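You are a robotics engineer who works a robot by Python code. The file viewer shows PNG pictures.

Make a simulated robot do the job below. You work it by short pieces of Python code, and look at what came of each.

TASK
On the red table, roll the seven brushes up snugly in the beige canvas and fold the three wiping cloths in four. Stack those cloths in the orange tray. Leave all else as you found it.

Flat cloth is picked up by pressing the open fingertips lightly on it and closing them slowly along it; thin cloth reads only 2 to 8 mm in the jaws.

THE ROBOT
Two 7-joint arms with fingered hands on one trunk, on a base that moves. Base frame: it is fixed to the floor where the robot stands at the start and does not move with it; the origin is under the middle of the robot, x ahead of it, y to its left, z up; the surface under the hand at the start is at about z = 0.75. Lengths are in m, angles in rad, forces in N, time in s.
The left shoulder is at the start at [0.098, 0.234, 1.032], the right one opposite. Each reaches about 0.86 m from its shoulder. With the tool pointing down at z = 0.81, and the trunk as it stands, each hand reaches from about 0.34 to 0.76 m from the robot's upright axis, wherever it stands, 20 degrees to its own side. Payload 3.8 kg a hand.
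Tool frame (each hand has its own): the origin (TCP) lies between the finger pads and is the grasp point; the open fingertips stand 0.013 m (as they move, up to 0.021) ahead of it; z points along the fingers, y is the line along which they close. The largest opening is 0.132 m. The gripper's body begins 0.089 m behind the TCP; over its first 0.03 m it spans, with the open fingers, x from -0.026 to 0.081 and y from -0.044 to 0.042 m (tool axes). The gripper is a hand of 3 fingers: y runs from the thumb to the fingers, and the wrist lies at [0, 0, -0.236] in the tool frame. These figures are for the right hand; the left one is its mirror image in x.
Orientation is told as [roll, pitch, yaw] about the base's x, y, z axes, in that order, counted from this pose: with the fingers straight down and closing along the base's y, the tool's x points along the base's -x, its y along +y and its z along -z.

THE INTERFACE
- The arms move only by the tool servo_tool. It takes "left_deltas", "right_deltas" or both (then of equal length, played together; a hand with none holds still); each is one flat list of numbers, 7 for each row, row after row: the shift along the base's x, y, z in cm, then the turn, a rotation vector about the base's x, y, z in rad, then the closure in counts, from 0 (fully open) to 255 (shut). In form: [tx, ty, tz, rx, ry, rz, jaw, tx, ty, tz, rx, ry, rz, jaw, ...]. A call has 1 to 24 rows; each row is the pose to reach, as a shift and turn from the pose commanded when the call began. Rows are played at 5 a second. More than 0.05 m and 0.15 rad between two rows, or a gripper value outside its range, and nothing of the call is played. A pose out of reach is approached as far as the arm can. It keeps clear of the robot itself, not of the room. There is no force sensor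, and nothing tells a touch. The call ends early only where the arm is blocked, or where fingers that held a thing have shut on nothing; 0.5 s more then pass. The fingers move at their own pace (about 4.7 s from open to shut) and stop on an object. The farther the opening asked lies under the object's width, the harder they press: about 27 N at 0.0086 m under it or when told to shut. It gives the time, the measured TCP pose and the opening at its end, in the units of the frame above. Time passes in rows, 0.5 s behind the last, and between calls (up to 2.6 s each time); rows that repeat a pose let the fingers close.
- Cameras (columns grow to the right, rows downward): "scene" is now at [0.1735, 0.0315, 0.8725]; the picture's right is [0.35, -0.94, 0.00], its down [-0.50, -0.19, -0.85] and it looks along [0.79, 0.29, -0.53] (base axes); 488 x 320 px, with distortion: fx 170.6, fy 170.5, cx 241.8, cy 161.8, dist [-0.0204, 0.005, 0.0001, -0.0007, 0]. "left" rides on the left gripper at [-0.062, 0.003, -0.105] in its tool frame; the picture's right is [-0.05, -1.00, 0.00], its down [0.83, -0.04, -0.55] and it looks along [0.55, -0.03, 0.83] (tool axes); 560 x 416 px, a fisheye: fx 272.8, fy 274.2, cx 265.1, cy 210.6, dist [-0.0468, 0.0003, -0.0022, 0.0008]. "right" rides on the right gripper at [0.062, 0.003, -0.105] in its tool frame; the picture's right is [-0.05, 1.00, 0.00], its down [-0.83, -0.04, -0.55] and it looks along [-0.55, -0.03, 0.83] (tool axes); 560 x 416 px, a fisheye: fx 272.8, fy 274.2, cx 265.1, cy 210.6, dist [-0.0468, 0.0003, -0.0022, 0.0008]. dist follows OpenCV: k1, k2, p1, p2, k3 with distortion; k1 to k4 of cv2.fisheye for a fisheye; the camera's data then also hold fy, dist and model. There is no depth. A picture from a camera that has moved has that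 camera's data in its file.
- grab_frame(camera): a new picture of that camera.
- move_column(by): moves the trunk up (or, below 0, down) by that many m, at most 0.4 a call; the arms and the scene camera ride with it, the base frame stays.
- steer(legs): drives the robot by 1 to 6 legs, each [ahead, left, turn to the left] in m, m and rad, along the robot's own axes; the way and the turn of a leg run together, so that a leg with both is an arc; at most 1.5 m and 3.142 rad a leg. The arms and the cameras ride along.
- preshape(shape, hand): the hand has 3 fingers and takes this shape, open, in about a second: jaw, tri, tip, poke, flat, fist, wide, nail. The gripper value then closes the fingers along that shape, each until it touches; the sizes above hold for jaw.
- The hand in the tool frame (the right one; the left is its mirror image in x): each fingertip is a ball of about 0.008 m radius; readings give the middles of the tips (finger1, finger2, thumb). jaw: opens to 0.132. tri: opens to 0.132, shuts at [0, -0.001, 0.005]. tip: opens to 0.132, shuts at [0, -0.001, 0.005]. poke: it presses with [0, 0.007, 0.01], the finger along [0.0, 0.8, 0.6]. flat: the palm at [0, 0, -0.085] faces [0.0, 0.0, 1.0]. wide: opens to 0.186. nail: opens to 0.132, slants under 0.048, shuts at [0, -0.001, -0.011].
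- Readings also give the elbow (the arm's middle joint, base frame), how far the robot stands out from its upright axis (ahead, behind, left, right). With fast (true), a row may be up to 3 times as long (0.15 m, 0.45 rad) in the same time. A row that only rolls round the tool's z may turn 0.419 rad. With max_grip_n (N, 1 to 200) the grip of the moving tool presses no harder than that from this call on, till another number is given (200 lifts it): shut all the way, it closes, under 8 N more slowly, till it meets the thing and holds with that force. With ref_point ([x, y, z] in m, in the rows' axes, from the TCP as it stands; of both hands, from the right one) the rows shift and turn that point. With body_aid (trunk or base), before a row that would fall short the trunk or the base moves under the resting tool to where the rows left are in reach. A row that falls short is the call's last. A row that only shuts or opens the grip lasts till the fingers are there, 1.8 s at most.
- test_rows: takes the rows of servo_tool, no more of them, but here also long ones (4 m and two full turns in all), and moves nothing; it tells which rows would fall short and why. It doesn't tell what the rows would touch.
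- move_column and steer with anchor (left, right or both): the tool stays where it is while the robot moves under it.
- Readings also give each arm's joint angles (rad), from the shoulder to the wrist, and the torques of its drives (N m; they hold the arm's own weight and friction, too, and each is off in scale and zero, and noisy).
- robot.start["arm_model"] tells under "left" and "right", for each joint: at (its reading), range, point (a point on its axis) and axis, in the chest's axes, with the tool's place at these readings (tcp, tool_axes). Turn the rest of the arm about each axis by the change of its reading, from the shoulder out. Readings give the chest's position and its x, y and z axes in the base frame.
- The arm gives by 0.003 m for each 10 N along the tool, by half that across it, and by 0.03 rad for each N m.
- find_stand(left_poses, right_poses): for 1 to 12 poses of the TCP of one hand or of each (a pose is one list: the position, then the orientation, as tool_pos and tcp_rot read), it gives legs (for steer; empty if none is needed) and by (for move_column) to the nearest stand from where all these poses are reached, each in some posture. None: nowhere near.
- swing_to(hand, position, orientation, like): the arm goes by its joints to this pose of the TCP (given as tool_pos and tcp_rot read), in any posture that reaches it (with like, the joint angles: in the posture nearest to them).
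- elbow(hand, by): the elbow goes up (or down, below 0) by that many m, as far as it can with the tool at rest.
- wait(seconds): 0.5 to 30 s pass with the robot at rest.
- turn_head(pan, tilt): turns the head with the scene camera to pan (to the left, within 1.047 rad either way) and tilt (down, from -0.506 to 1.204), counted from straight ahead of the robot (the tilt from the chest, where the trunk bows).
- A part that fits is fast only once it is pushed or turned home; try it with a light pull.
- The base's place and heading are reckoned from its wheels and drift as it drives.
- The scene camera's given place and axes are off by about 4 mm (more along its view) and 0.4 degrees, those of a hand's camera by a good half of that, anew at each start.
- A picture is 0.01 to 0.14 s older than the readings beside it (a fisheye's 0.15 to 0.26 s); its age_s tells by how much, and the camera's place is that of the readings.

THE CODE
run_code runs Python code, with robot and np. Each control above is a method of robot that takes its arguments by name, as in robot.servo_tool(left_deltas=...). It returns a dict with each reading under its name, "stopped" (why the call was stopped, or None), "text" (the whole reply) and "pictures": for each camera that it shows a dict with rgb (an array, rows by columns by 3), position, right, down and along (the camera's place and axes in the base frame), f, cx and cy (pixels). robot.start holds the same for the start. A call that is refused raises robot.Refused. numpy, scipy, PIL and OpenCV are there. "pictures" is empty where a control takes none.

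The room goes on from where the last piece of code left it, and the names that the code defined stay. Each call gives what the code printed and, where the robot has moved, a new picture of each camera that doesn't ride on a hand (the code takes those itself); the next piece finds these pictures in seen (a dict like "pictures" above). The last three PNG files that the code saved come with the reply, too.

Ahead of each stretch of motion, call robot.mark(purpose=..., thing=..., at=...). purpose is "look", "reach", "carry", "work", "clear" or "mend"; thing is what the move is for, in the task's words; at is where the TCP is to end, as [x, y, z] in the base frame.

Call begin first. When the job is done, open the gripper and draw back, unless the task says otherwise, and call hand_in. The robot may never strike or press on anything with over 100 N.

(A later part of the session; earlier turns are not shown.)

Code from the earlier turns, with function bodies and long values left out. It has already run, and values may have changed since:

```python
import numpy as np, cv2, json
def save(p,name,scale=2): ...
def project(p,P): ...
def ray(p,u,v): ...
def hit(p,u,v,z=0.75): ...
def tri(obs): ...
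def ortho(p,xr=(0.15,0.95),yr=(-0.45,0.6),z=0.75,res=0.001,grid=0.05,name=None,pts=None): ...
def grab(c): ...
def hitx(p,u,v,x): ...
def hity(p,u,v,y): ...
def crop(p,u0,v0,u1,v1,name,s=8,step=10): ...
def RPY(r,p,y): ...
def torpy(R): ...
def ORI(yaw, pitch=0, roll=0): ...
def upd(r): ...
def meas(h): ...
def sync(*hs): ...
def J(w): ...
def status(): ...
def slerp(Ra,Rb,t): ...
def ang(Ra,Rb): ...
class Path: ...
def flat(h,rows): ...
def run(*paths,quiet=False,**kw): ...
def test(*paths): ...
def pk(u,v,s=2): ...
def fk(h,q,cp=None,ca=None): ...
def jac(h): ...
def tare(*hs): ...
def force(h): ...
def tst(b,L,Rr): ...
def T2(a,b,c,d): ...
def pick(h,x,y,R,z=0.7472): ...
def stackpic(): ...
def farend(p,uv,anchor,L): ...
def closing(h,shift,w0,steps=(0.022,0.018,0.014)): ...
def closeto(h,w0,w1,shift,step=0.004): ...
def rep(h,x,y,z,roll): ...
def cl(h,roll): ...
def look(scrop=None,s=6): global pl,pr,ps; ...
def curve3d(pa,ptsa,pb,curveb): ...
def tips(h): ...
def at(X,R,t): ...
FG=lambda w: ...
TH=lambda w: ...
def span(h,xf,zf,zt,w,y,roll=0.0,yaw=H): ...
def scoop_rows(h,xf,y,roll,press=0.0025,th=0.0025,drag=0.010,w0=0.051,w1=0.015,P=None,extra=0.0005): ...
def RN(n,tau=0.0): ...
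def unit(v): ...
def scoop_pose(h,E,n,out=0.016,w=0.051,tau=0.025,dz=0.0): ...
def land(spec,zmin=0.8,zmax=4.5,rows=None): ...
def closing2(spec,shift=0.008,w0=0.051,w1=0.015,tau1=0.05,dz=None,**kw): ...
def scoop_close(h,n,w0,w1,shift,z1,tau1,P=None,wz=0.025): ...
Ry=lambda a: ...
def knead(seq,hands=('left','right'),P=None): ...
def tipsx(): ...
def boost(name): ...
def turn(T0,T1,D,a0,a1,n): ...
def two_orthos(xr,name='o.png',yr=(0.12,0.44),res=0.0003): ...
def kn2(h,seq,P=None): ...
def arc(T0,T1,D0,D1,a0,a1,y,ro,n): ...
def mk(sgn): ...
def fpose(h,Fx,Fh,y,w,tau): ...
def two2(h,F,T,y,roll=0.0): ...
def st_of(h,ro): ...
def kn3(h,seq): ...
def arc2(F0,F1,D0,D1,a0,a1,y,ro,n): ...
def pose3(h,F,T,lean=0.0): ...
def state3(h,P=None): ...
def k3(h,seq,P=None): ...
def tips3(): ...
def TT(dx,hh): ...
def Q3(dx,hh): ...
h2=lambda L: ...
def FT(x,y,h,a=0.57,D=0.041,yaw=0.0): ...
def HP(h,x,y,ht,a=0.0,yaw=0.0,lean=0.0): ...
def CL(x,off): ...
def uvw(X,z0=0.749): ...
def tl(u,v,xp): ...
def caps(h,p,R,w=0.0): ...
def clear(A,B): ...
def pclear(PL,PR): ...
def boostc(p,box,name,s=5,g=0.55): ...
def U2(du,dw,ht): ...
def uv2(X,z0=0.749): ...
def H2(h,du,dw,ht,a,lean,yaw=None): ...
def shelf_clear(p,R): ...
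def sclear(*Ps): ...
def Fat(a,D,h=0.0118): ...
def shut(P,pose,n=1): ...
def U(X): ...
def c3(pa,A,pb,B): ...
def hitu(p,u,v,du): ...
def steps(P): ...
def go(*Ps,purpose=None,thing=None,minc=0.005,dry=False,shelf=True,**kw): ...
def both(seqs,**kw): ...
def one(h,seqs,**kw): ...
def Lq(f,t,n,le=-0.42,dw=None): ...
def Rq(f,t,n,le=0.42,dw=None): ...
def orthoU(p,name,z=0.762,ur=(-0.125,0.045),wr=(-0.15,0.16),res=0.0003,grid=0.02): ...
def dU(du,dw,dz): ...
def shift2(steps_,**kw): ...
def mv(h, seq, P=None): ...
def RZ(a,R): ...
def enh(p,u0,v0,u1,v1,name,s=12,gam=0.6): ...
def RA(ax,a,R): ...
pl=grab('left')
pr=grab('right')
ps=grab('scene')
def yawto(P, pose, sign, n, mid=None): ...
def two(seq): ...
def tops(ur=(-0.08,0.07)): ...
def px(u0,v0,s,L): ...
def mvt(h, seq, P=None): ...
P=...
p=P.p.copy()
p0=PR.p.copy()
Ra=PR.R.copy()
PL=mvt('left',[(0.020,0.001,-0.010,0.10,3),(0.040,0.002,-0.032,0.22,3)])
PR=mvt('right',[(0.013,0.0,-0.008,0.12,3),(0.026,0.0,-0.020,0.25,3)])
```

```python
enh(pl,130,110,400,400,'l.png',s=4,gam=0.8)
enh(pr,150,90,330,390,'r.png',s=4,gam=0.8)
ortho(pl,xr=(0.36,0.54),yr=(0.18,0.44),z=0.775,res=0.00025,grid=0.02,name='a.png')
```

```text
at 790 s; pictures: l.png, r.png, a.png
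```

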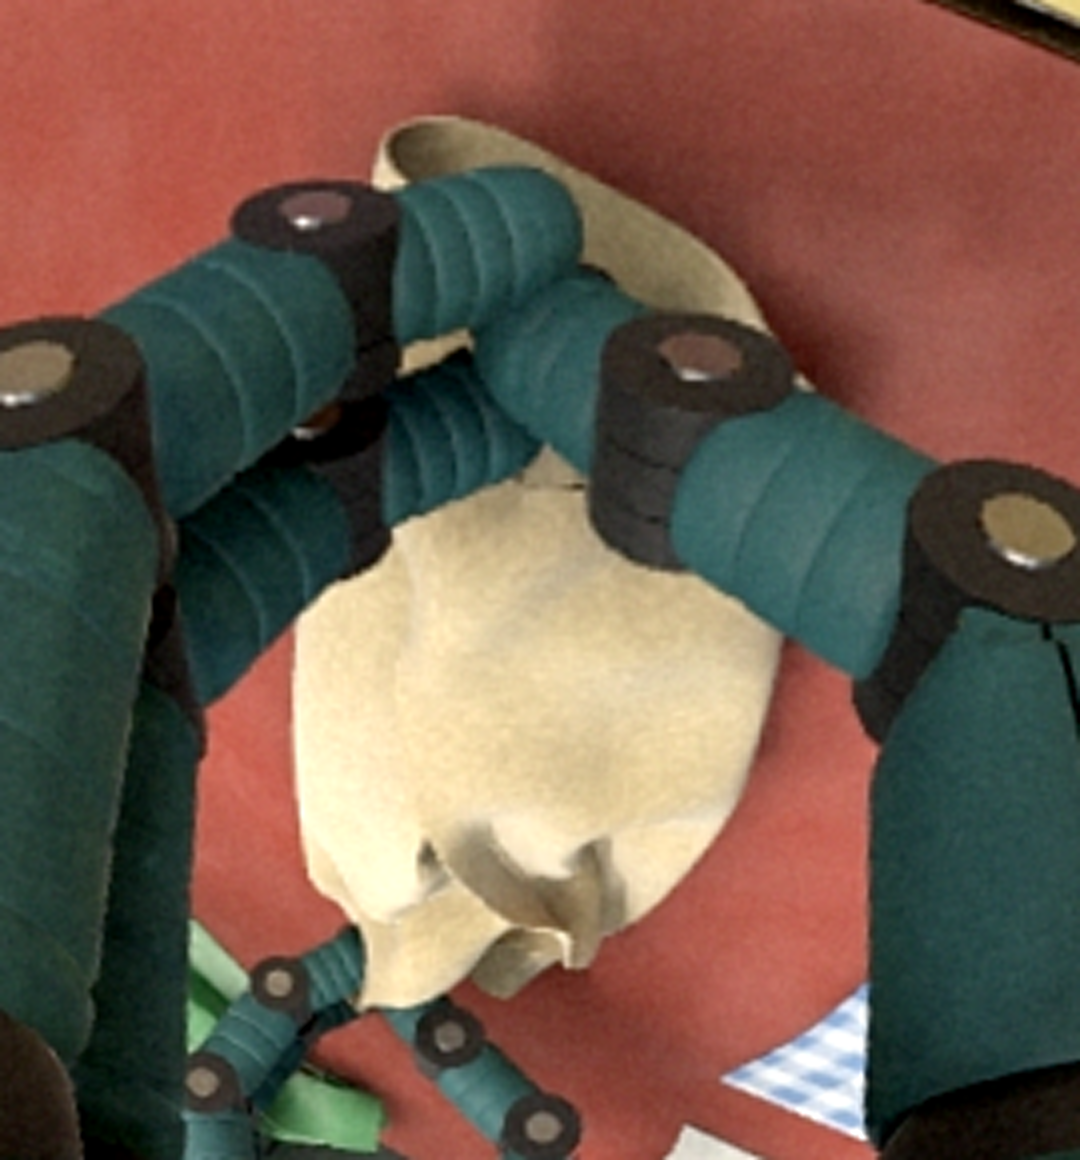

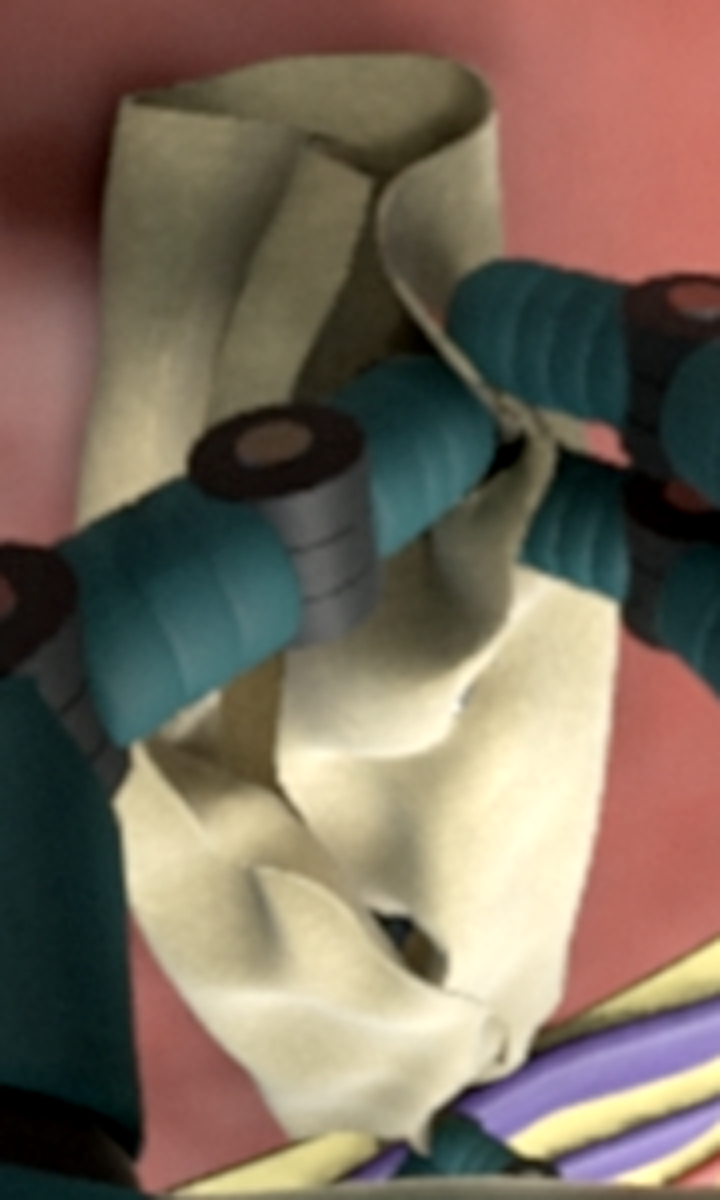

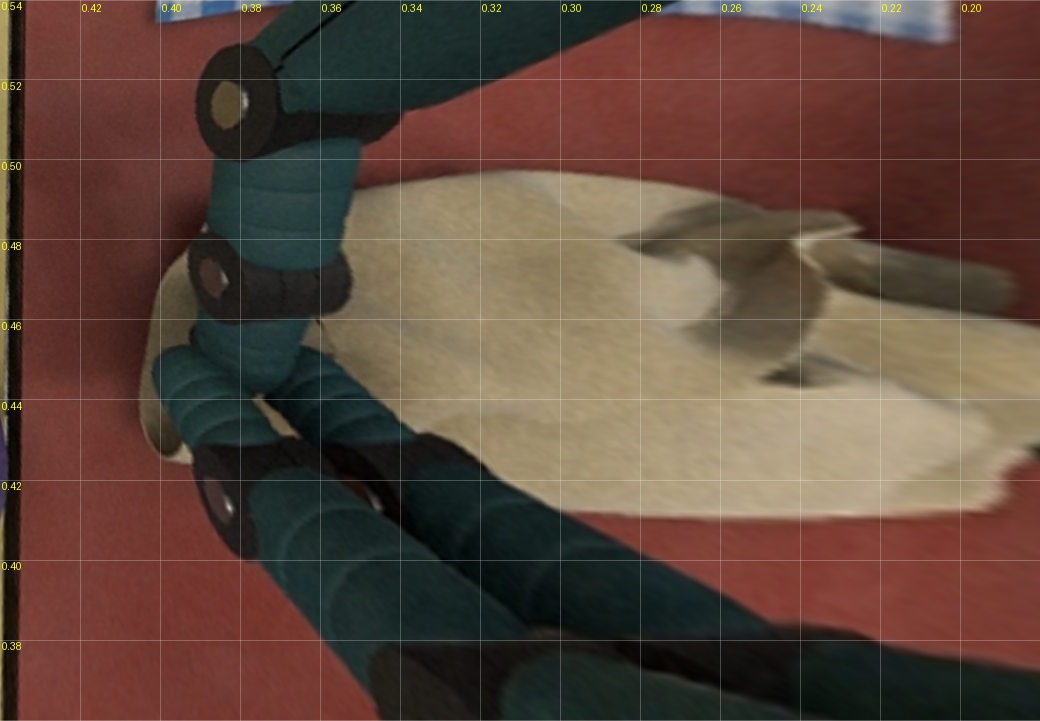

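```python
import inspect
status()
look((120,150,300,235),s=6)
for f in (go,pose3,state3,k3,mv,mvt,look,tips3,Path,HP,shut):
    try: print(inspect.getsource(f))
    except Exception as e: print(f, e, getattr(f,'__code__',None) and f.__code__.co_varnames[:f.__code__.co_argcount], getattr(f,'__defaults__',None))
```

```text
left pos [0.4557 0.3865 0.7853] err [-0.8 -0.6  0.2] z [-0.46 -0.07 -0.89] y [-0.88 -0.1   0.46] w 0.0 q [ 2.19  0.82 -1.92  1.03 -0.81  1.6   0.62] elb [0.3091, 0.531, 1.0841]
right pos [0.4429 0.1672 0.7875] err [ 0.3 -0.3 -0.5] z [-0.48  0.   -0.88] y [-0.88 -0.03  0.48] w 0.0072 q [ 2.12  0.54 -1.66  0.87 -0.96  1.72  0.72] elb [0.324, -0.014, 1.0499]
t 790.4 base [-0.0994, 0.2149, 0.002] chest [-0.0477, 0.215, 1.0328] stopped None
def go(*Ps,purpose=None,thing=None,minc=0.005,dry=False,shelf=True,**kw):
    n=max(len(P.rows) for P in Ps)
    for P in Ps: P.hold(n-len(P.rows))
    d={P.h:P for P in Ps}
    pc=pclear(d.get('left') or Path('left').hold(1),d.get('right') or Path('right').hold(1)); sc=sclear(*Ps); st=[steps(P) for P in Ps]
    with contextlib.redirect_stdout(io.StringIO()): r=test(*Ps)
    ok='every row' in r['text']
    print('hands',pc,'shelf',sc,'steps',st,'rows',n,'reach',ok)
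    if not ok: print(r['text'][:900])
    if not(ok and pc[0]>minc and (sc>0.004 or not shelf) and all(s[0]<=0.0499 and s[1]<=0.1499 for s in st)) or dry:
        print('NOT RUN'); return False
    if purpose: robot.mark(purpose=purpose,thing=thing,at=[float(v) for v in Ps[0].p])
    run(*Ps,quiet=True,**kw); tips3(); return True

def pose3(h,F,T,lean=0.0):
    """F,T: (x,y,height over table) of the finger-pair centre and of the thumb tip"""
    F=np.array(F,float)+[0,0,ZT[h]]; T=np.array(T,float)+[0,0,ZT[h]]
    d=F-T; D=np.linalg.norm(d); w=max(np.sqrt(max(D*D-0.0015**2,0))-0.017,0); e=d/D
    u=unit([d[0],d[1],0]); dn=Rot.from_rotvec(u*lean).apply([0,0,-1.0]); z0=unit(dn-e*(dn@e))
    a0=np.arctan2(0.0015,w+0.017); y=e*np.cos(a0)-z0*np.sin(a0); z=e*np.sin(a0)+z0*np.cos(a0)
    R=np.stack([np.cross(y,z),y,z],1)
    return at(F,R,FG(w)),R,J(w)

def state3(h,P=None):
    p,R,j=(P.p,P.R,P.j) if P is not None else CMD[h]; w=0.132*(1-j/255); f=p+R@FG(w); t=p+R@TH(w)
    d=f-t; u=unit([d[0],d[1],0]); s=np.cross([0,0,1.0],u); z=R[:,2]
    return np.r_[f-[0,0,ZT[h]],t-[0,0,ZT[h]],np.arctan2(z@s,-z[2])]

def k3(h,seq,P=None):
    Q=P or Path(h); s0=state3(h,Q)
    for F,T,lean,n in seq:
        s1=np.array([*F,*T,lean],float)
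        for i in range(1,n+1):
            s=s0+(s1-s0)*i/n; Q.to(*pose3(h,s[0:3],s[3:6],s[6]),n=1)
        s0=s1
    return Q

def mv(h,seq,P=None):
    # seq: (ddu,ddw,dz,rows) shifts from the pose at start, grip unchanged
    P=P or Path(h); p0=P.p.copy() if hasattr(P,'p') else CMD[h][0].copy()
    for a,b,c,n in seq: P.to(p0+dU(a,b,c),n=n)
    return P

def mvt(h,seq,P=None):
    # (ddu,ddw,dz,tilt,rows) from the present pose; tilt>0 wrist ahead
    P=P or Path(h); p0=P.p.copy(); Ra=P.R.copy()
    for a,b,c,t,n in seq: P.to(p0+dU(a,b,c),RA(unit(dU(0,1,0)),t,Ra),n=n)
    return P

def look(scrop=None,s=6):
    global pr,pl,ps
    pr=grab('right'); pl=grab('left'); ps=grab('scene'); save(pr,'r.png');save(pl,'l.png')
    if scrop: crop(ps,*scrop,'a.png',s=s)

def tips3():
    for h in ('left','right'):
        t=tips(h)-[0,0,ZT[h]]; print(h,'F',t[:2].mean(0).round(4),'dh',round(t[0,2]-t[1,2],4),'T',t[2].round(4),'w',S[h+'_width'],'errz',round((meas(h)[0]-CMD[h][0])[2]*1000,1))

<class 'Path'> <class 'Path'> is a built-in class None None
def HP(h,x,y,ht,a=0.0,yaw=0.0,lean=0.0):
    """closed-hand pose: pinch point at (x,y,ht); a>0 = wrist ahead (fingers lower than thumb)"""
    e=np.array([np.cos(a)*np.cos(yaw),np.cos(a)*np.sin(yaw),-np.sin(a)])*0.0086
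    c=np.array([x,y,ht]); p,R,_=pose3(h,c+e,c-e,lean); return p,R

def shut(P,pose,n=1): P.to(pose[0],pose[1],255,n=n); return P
at 790 s; pictures: r.png, l.png, a.png
```

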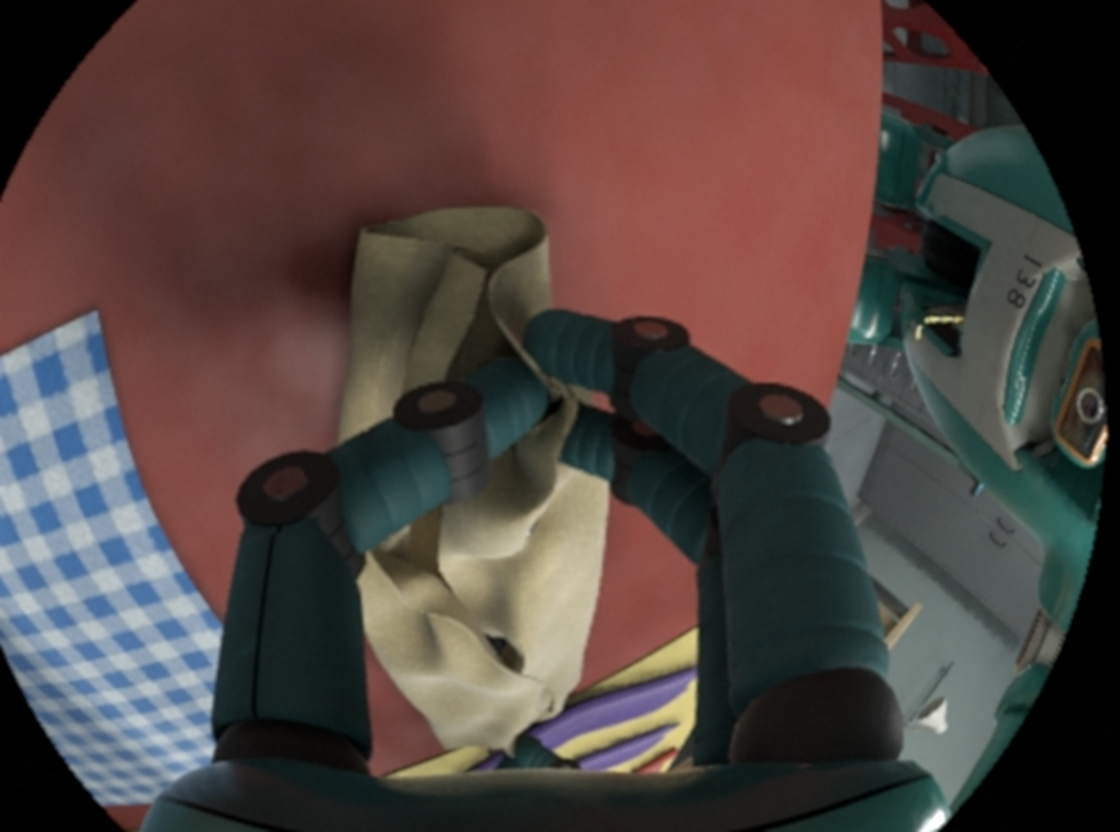

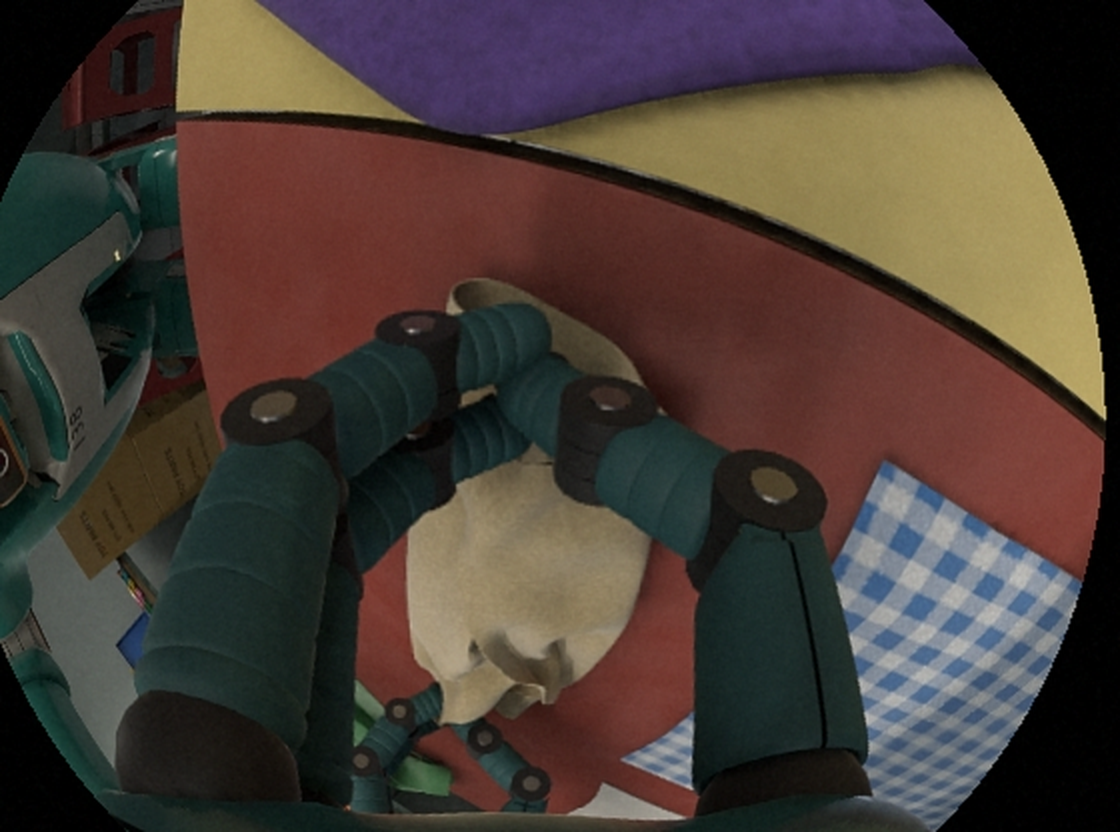

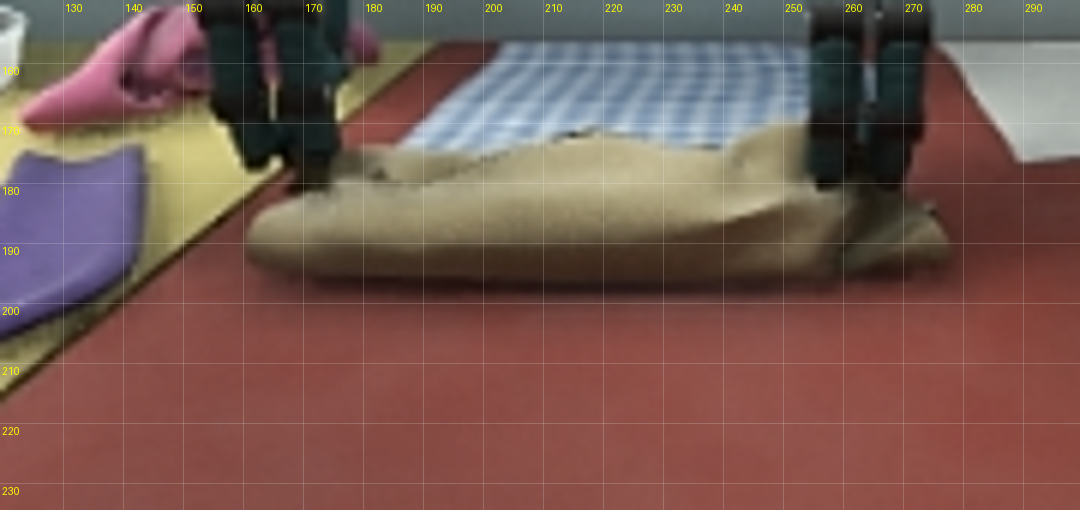

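```python
enh(pr,160,95,320,390,'a.png',s=4,gam=0.7)
enh(pl,190,130,340,380,'b.png',s=4,gam=0.7)
```

```text
at 790 s; pictures: a.png, b.png
```

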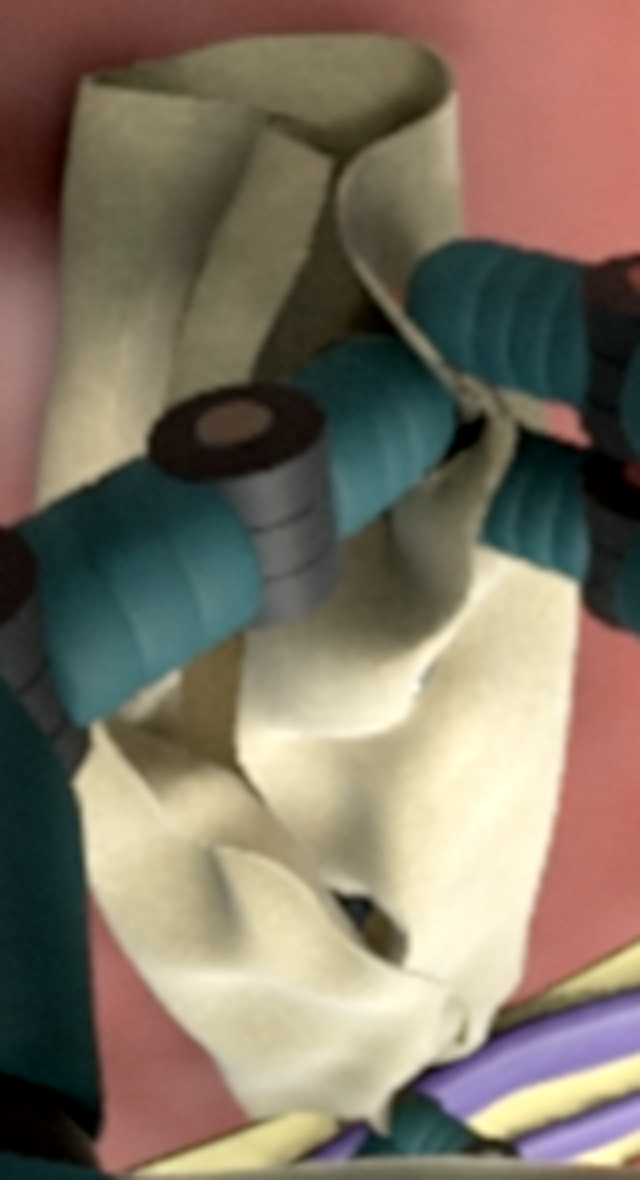

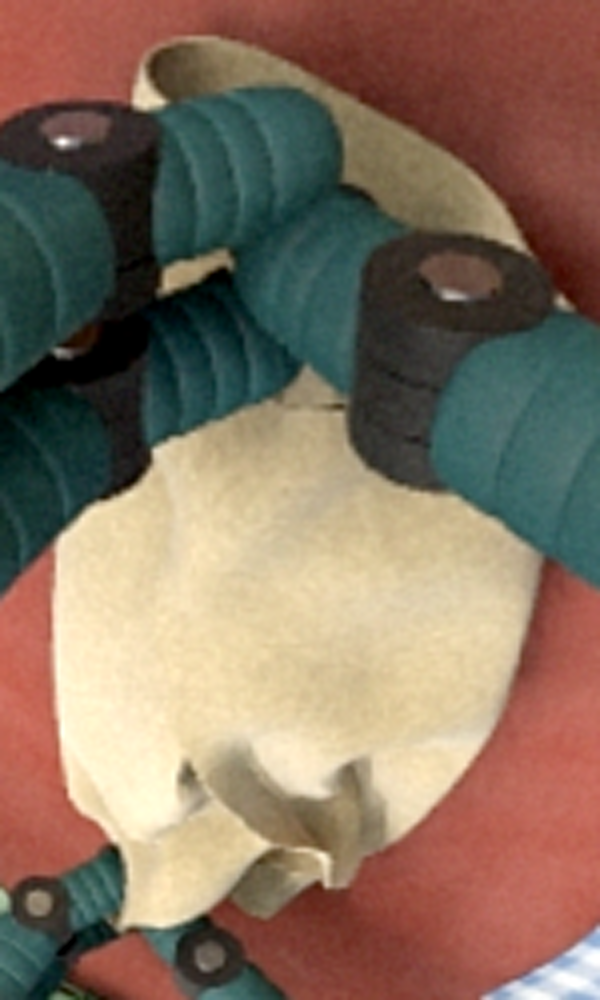

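```python
print(state3('left').round(4),state3('right').round(4)); tips3()
Ps=[]
for h in ('left','right'):
    P=Path(h); p0,Ra=P.p.copy(),P.R.copy()
    R1=RA([0,1,0],-0.12,Ra)
    # open with the thumb nearly still
    T=p0+Ra@TH(0)
    P.to(at(T+[0.004,0,-0.001],R1,TH(0.022)),R1,J(0.022),n=1).hold(2)
    R2=RA([0,1,0],-0.40,Ra)
    P.to(at(T+[0.018,0,0.04],R2,TH(0.036)),R2,J(0.036),n=4)
    Ps.append(P)
go(*Ps,purpose='clear',thing='beige canvas',dry=True)
for P in Ps: print(state3(P.h,P).round(4), P.R[:,2].round(2))
```

```text
[0.4469 0.386  0.0364 0.4626 0.3877 0.0299 0.0153] [ 0.433   0.1672  0.0365  0.4486  0.1678  0.0297 -0.0175]
left F [0.4502 0.3855 0.0368] dh -0.0004 T [0.4575 0.3866 0.0357] w 0.0 errz 0.2
right F [0.4358 0.167  0.0379] dh -0.001 T [0.4469 0.1673 0.0337] w 0.0072 errz -0.5
hands (0.1146, 12, 12) shelf 0.0225 steps [array([0.009, 0.12 ]), array([0.009, 0.12 ])] rows 7 reach True
NOT RUN
[0.4279 0.3826 0.0728 0.4806 0.3877 0.0699 0.056 ] [-0.08 -0.06 -1.  ]
[ 0.4138  0.1661  0.0735  0.4666  0.1678  0.0697 -0.0022] [-0.1  -0.   -0.99]
at 790 s; pictures: scene
```

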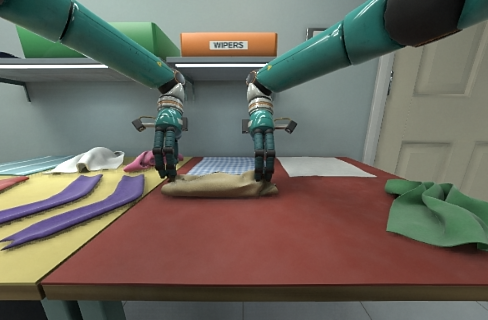

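```python
go(*Ps,purpose='clear',thing='beige canvas')
look((120,150,300,235),s=6)
enh(pr,160,130,340,400,'r.png',s=4,gam=0.7)
enh(pl,180,130,360,400,'l.png',s=4,gam=0.7)
```

```text
hands (0.1146, 12, 12) shelf 0.0225 steps [array([0.009, 0.12 ]), array([0.009, 0.12 ])] rows 7 reach True
left F [0.4279 0.382  0.0731] dh -0.0011 T [0.4801 0.3871 0.0701] w 0.0356 errz 0.2
right F [0.4144 0.1654 0.0736] dh 0.0004 T [0.4668 0.1669 0.0689] w 0.0369 errz -0.2
at 792 s; pictures: scene, a.png, r.png, l.png
```

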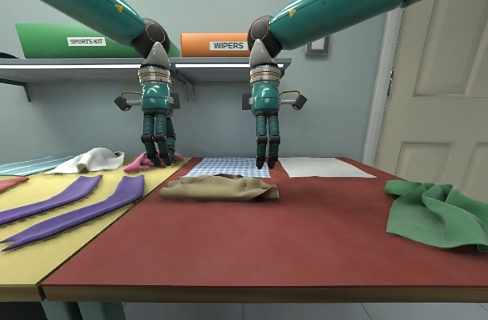

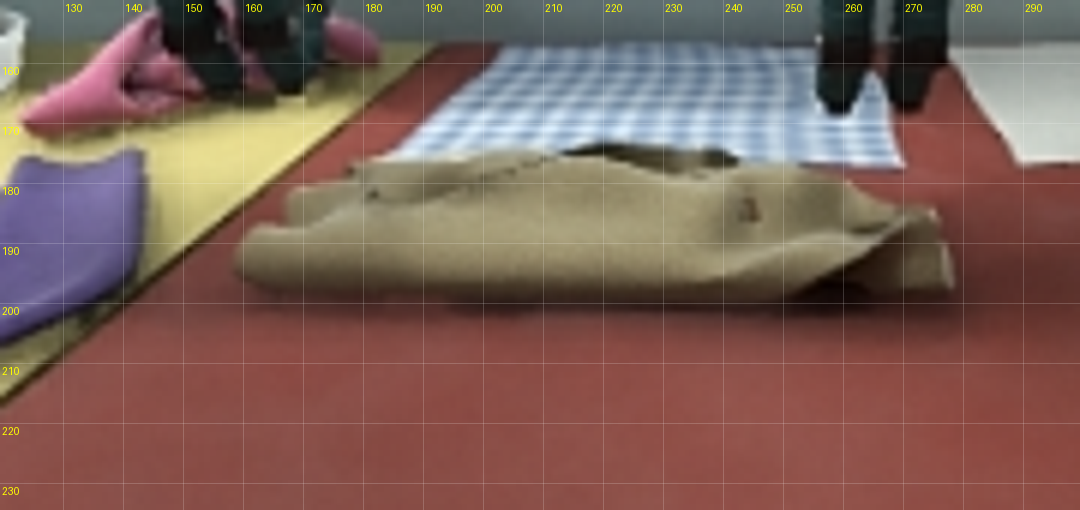

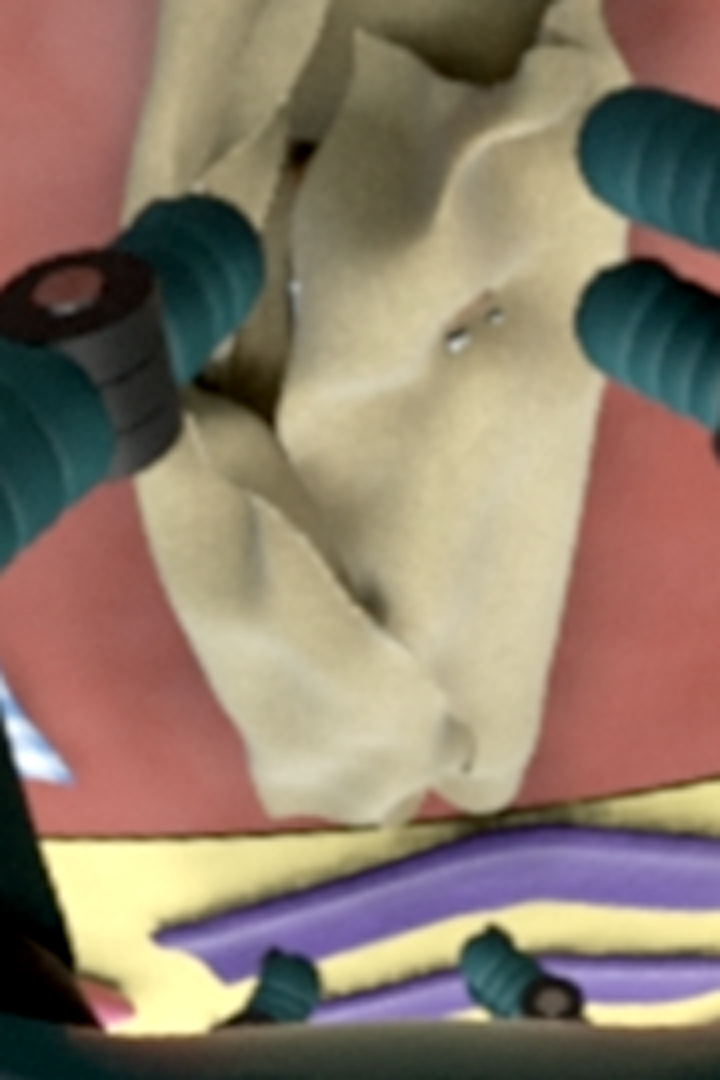

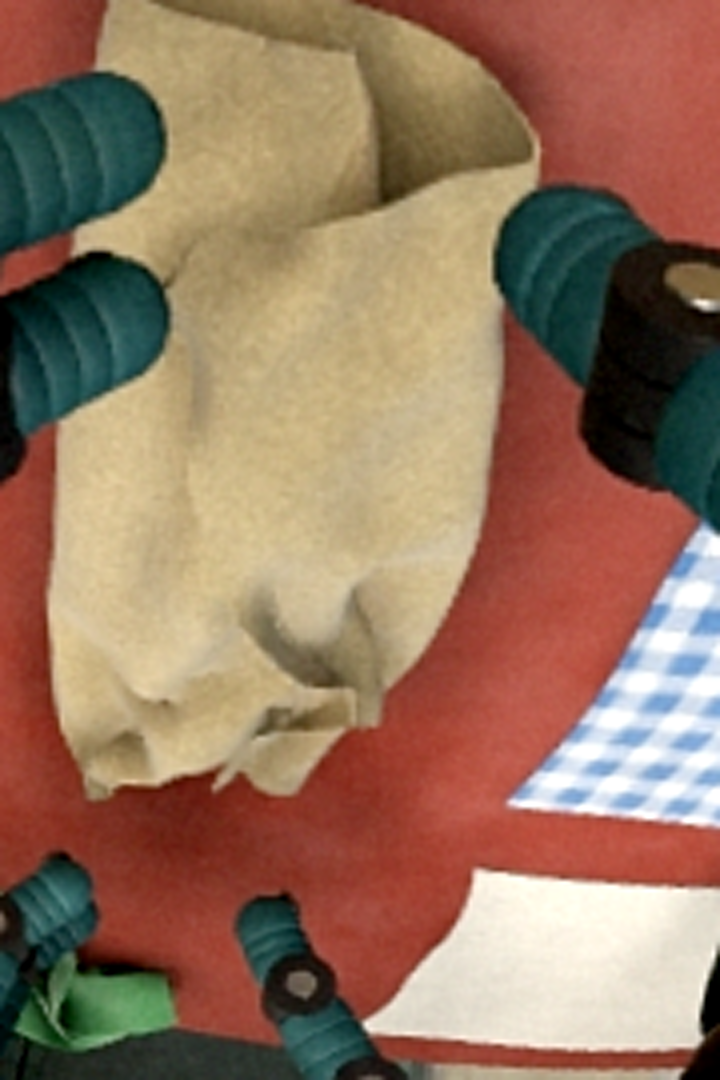

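```python
ortho(pr,xr=(0.36,0.54),yr=(0.10,0.43),z=0.777,res=0.0003,grid=0.02,name='r.png')
ortho(pl,xr=(0.36,0.54),yr=(0.10,0.43),z=0.777,res=0.0003,grid=0.02,name='l.png')
enh(pr,160,70,340,260,'a.png',s=5,gam=0.7)
def R4(u,v): return (pr,160+u/4-0.375,130+v/4-0.375)
def L4(u,v): return (pl,180+u/4-0.375,130+v/4-0.375)
def S6(u,v): return (ps,120+u/6-0.42,150+v/6-0.42)
for nm,o in dict(peak=[R4(190,415),L4(355,692)],lobe=[R4(250,492),L4(245,630)],lobe2=[R4(250,492),S6(570,150)],corner=[R4(470,770),L4(170,285)],cornerS=[L4(170,285),S6(372,193)],innerR=[R4(358,32),L4(215,790)],ferr=[R4(490,310),S6(750,210)]).items():
    X,e=tri(o); print(nm,(X-[0,0,0.75]).round(4),np.round(e,4))
for u,v in ((240,268),(330,292),(500,305),(700,305),(830,303),(950,288)): print('foot',hit(*S6(u,v)).round(3))
```

```text
peak [0.4778 0.2259 0.0218] [0.0019 0.0019]
lobe [0.4587 0.2451 0.0232] [0.0119 0.0119]
lobe2 [0.4741 0.2691 0.0189] [0.0154 0.0154]
corner [0.4268 0.3444 0.0272] [0.0006 0.0006]
cornerS [0.4269 0.3442 0.0287] [0.0012 0.0012]
innerR [0.4442 0.1565 0.0196] [0.0002 0.0002]
ferr [0.4243 0.2083 0.0235] [0.0011 0.0011]
foot [0.428 0.394 0.75 ]
foot [0.409 0.354 0.75 ]
foot [0.4   0.293 0.75 ]
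foot [0.4   0.226 0.75 ]
foot [0.401 0.183 0.75 ]
foot [0.412 0.14  0.75 ]
at 792 s; pictures: r.png, l.png, a.png
```

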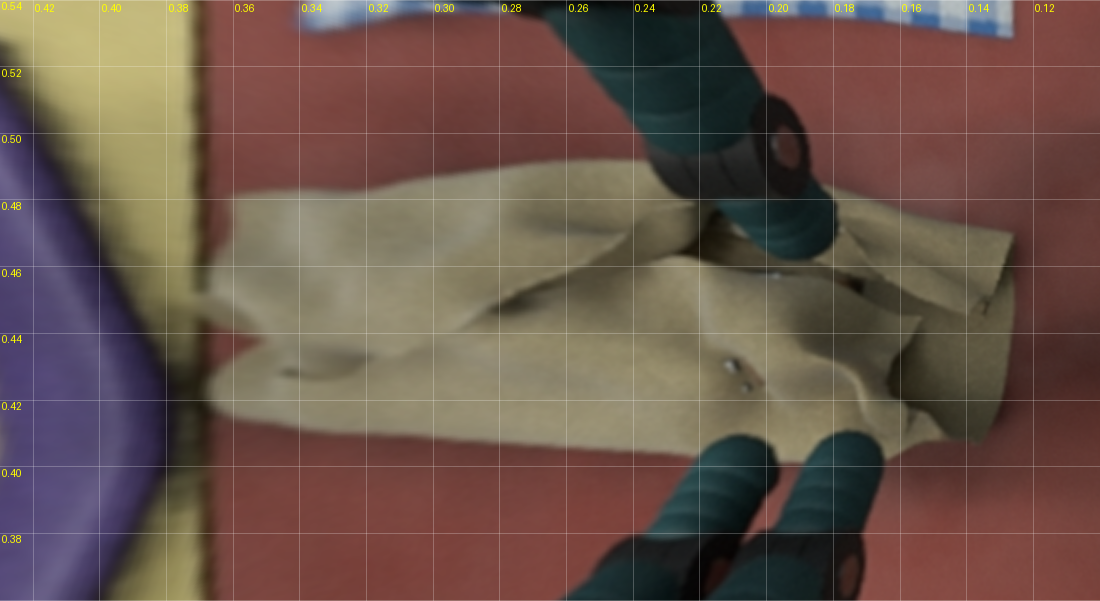

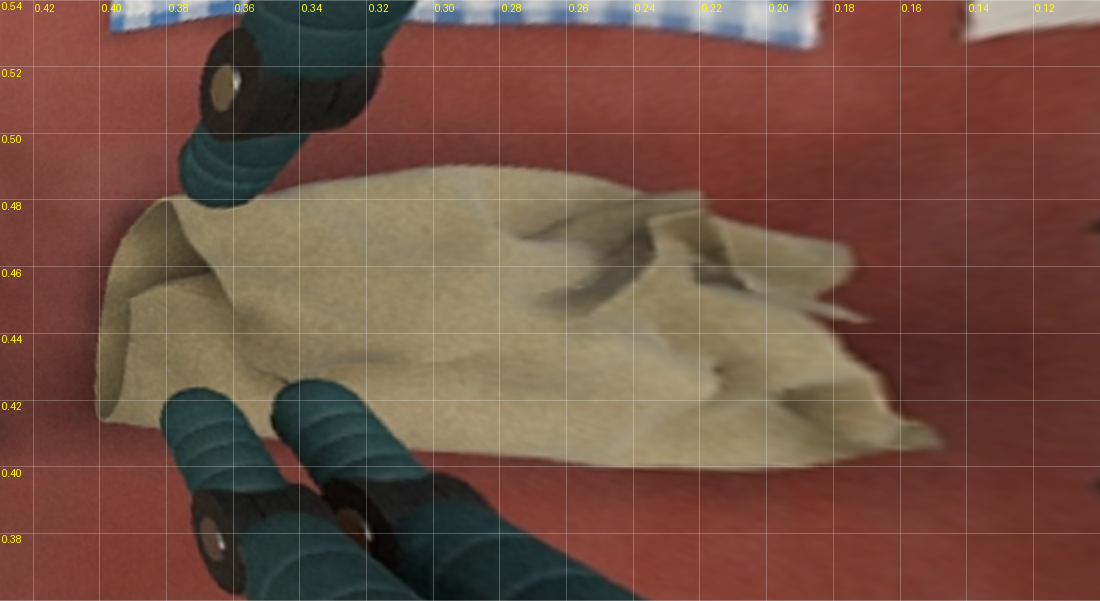

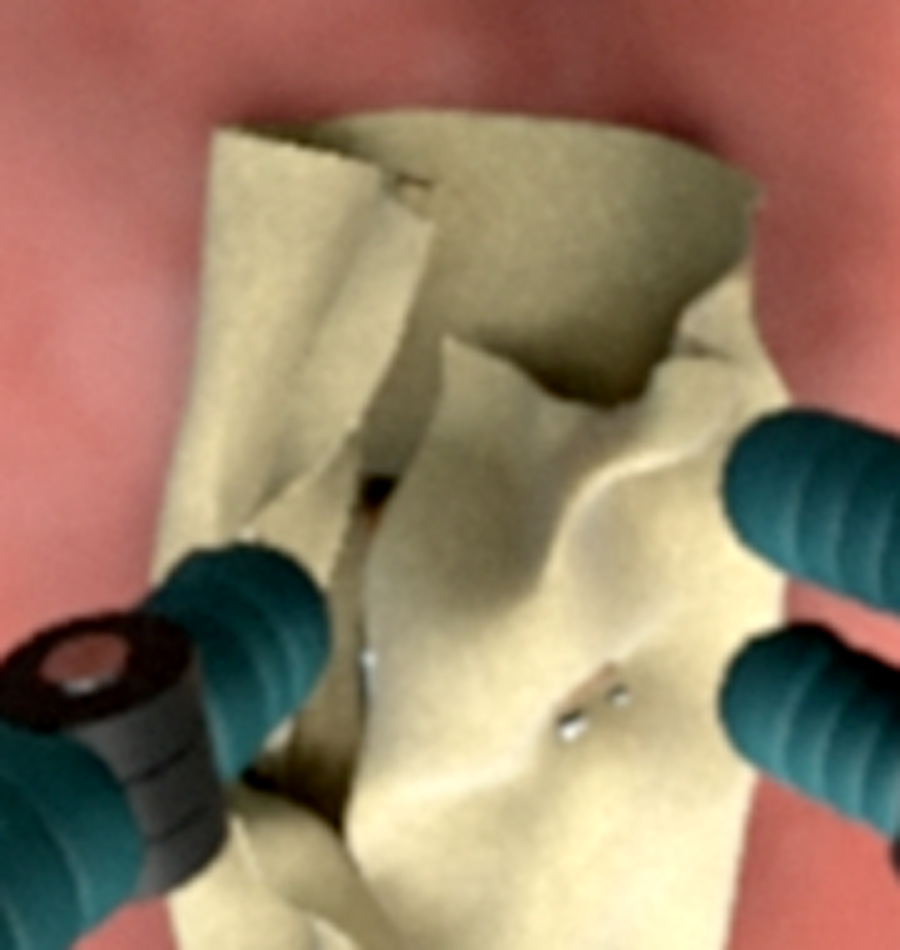

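```python
def R5(u,v): return (pr,160+u/5-0.4,70+v/5-0.4)
print(pr['position'],pl['position'],ps['position'])
enh(ps,235,165,290,205,'a.png',s=20,gam=0.7)
enh(pl,225,275,290,340,'l.png',s=14,gam=0.7)
from PIL import Image, ImageDraw
def epi(src,dst,box,name,s,zs=(0.0,0.01,0.02,0.03,0.04)):
    u0,v0,u1,v1=box; enh(dst,u0,v0,u1,v1,name,s=s,gam=0.7); I=Image.open(name); D=ImageDraw.Draw(I)
    cols=['red','lime','cyan','magenta','yellow','blue']
    for k,o in enumerate(src):
        for z in zs:
            X=hit(*o,0.75+z); u,v,_=project(dst,X); a,b=(u-u0+0.5)*s,(v-v0+0.5)*s
            D.ellipse([a-3,b-3,a+3,b+3],outline=cols[k%6]); D.text((a+4,b-4),str(int(z*1000)),fill=cols[k%6])
    I.save(name)
src=[R5(215,130),R5(432,222),R5(250,532),R5(445,335),R5(232,818)]
epi(src,pl,(225,275,290,345),'l.png',14); epi(src,ps,(225,165,290,205),'a.png',17)
```

```text
[0.4497 0.1038 0.9324] [0.4524 0.4539 0.9246] [0.0869 0.2151 0.9101]
at 792 s; pictures: l.png, a.png
```

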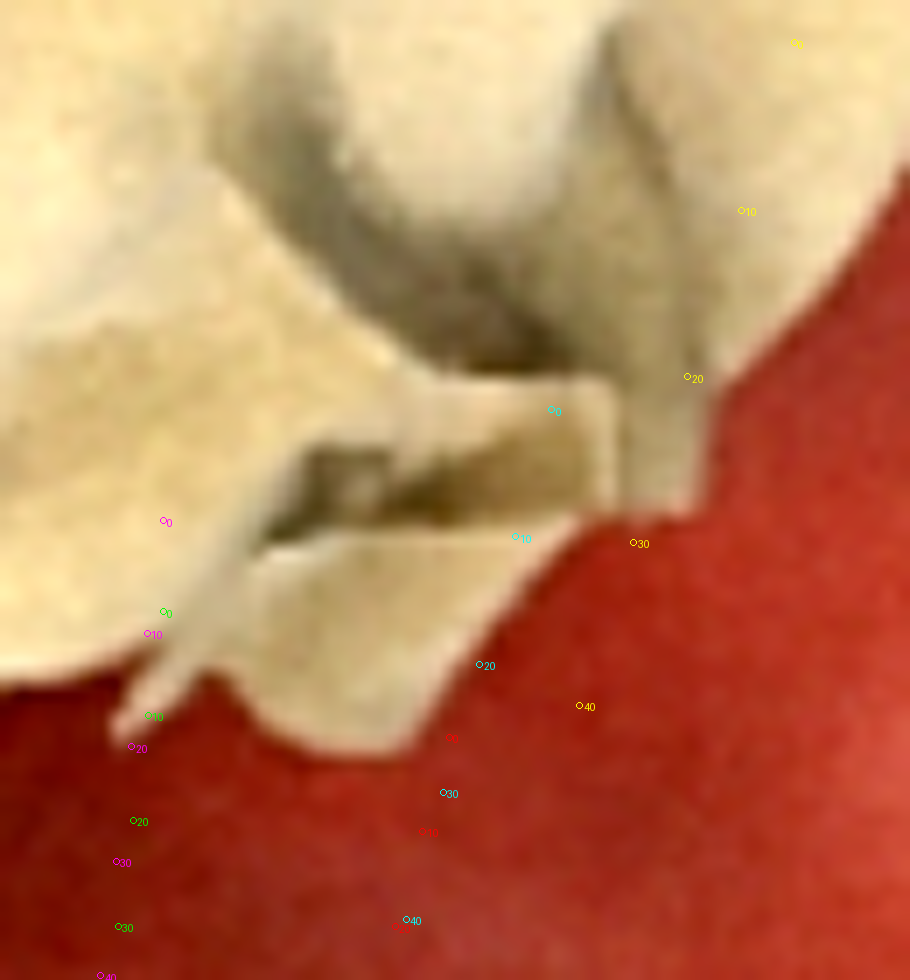

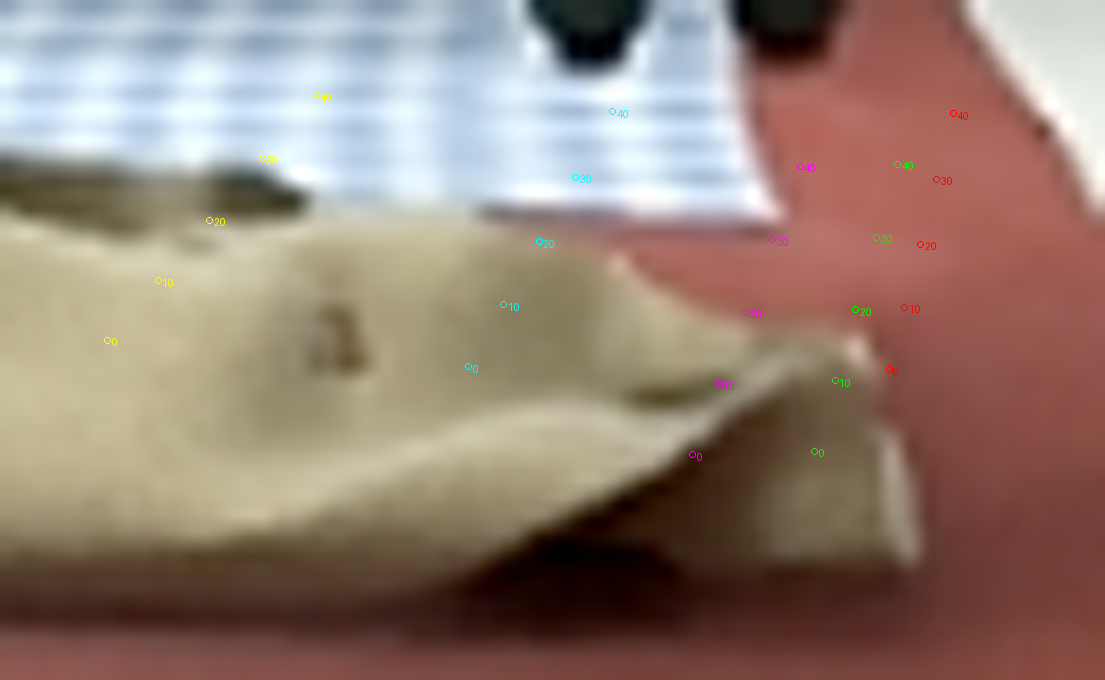

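```python
pr0,pl0,ps0=pr,pl,ps
for z in (0.005,0.01,0.015): print(z,[hit(*o,0.75+z)[:2].round(4) for o in src[:3]+[R5(360,435),R5(380,172)]])
P=Path('right'); P.to(*pose3('right',(0.420,0.128,0.036),(0.472,0.150,0.034),0.0),n=4)
go(P,purpose='reach',thing='beige canvas')
look((120,150,300,235),s=6)
enh(pr,170,110,350,330,'r.png',s=5,gam=0.7)
```

```text
0.005 [array([0.4728, 0.1293]), array([0.4453, 0.1444]), array([0.4739, 0.1878]), array([0.4568, 0.1743]), array([0.4517, 0.1371])]
0.01 [array([0.4721, 0.1286]), array([0.4454, 0.1433]), array([0.4732, 0.1854]), array([0.4566, 0.1723]), array([0.4517, 0.1362])]
0.015 [array([0.4715, 0.1279]), array([0.4456, 0.1422]), array([0.4726, 0.1831]), array([0.4564, 0.1703]), array([0.4516, 0.1352])]
hands (0.1216, 12, 12) shelf 0.078 steps [array([0.012, 0.093])] rows 4 reach True
left F [0.4278 0.3818 0.0729] dh -0.0011 T [0.48   0.3869 0.0698] w 0.0356 errz -0.0
right F [0.42   0.1278 0.036 ] dh -0.0003 T [0.4711 0.1494 0.0343] w 0.0385 errz -0.3
at 794 s; pictures: scene, l.png, a.png, r.png
```

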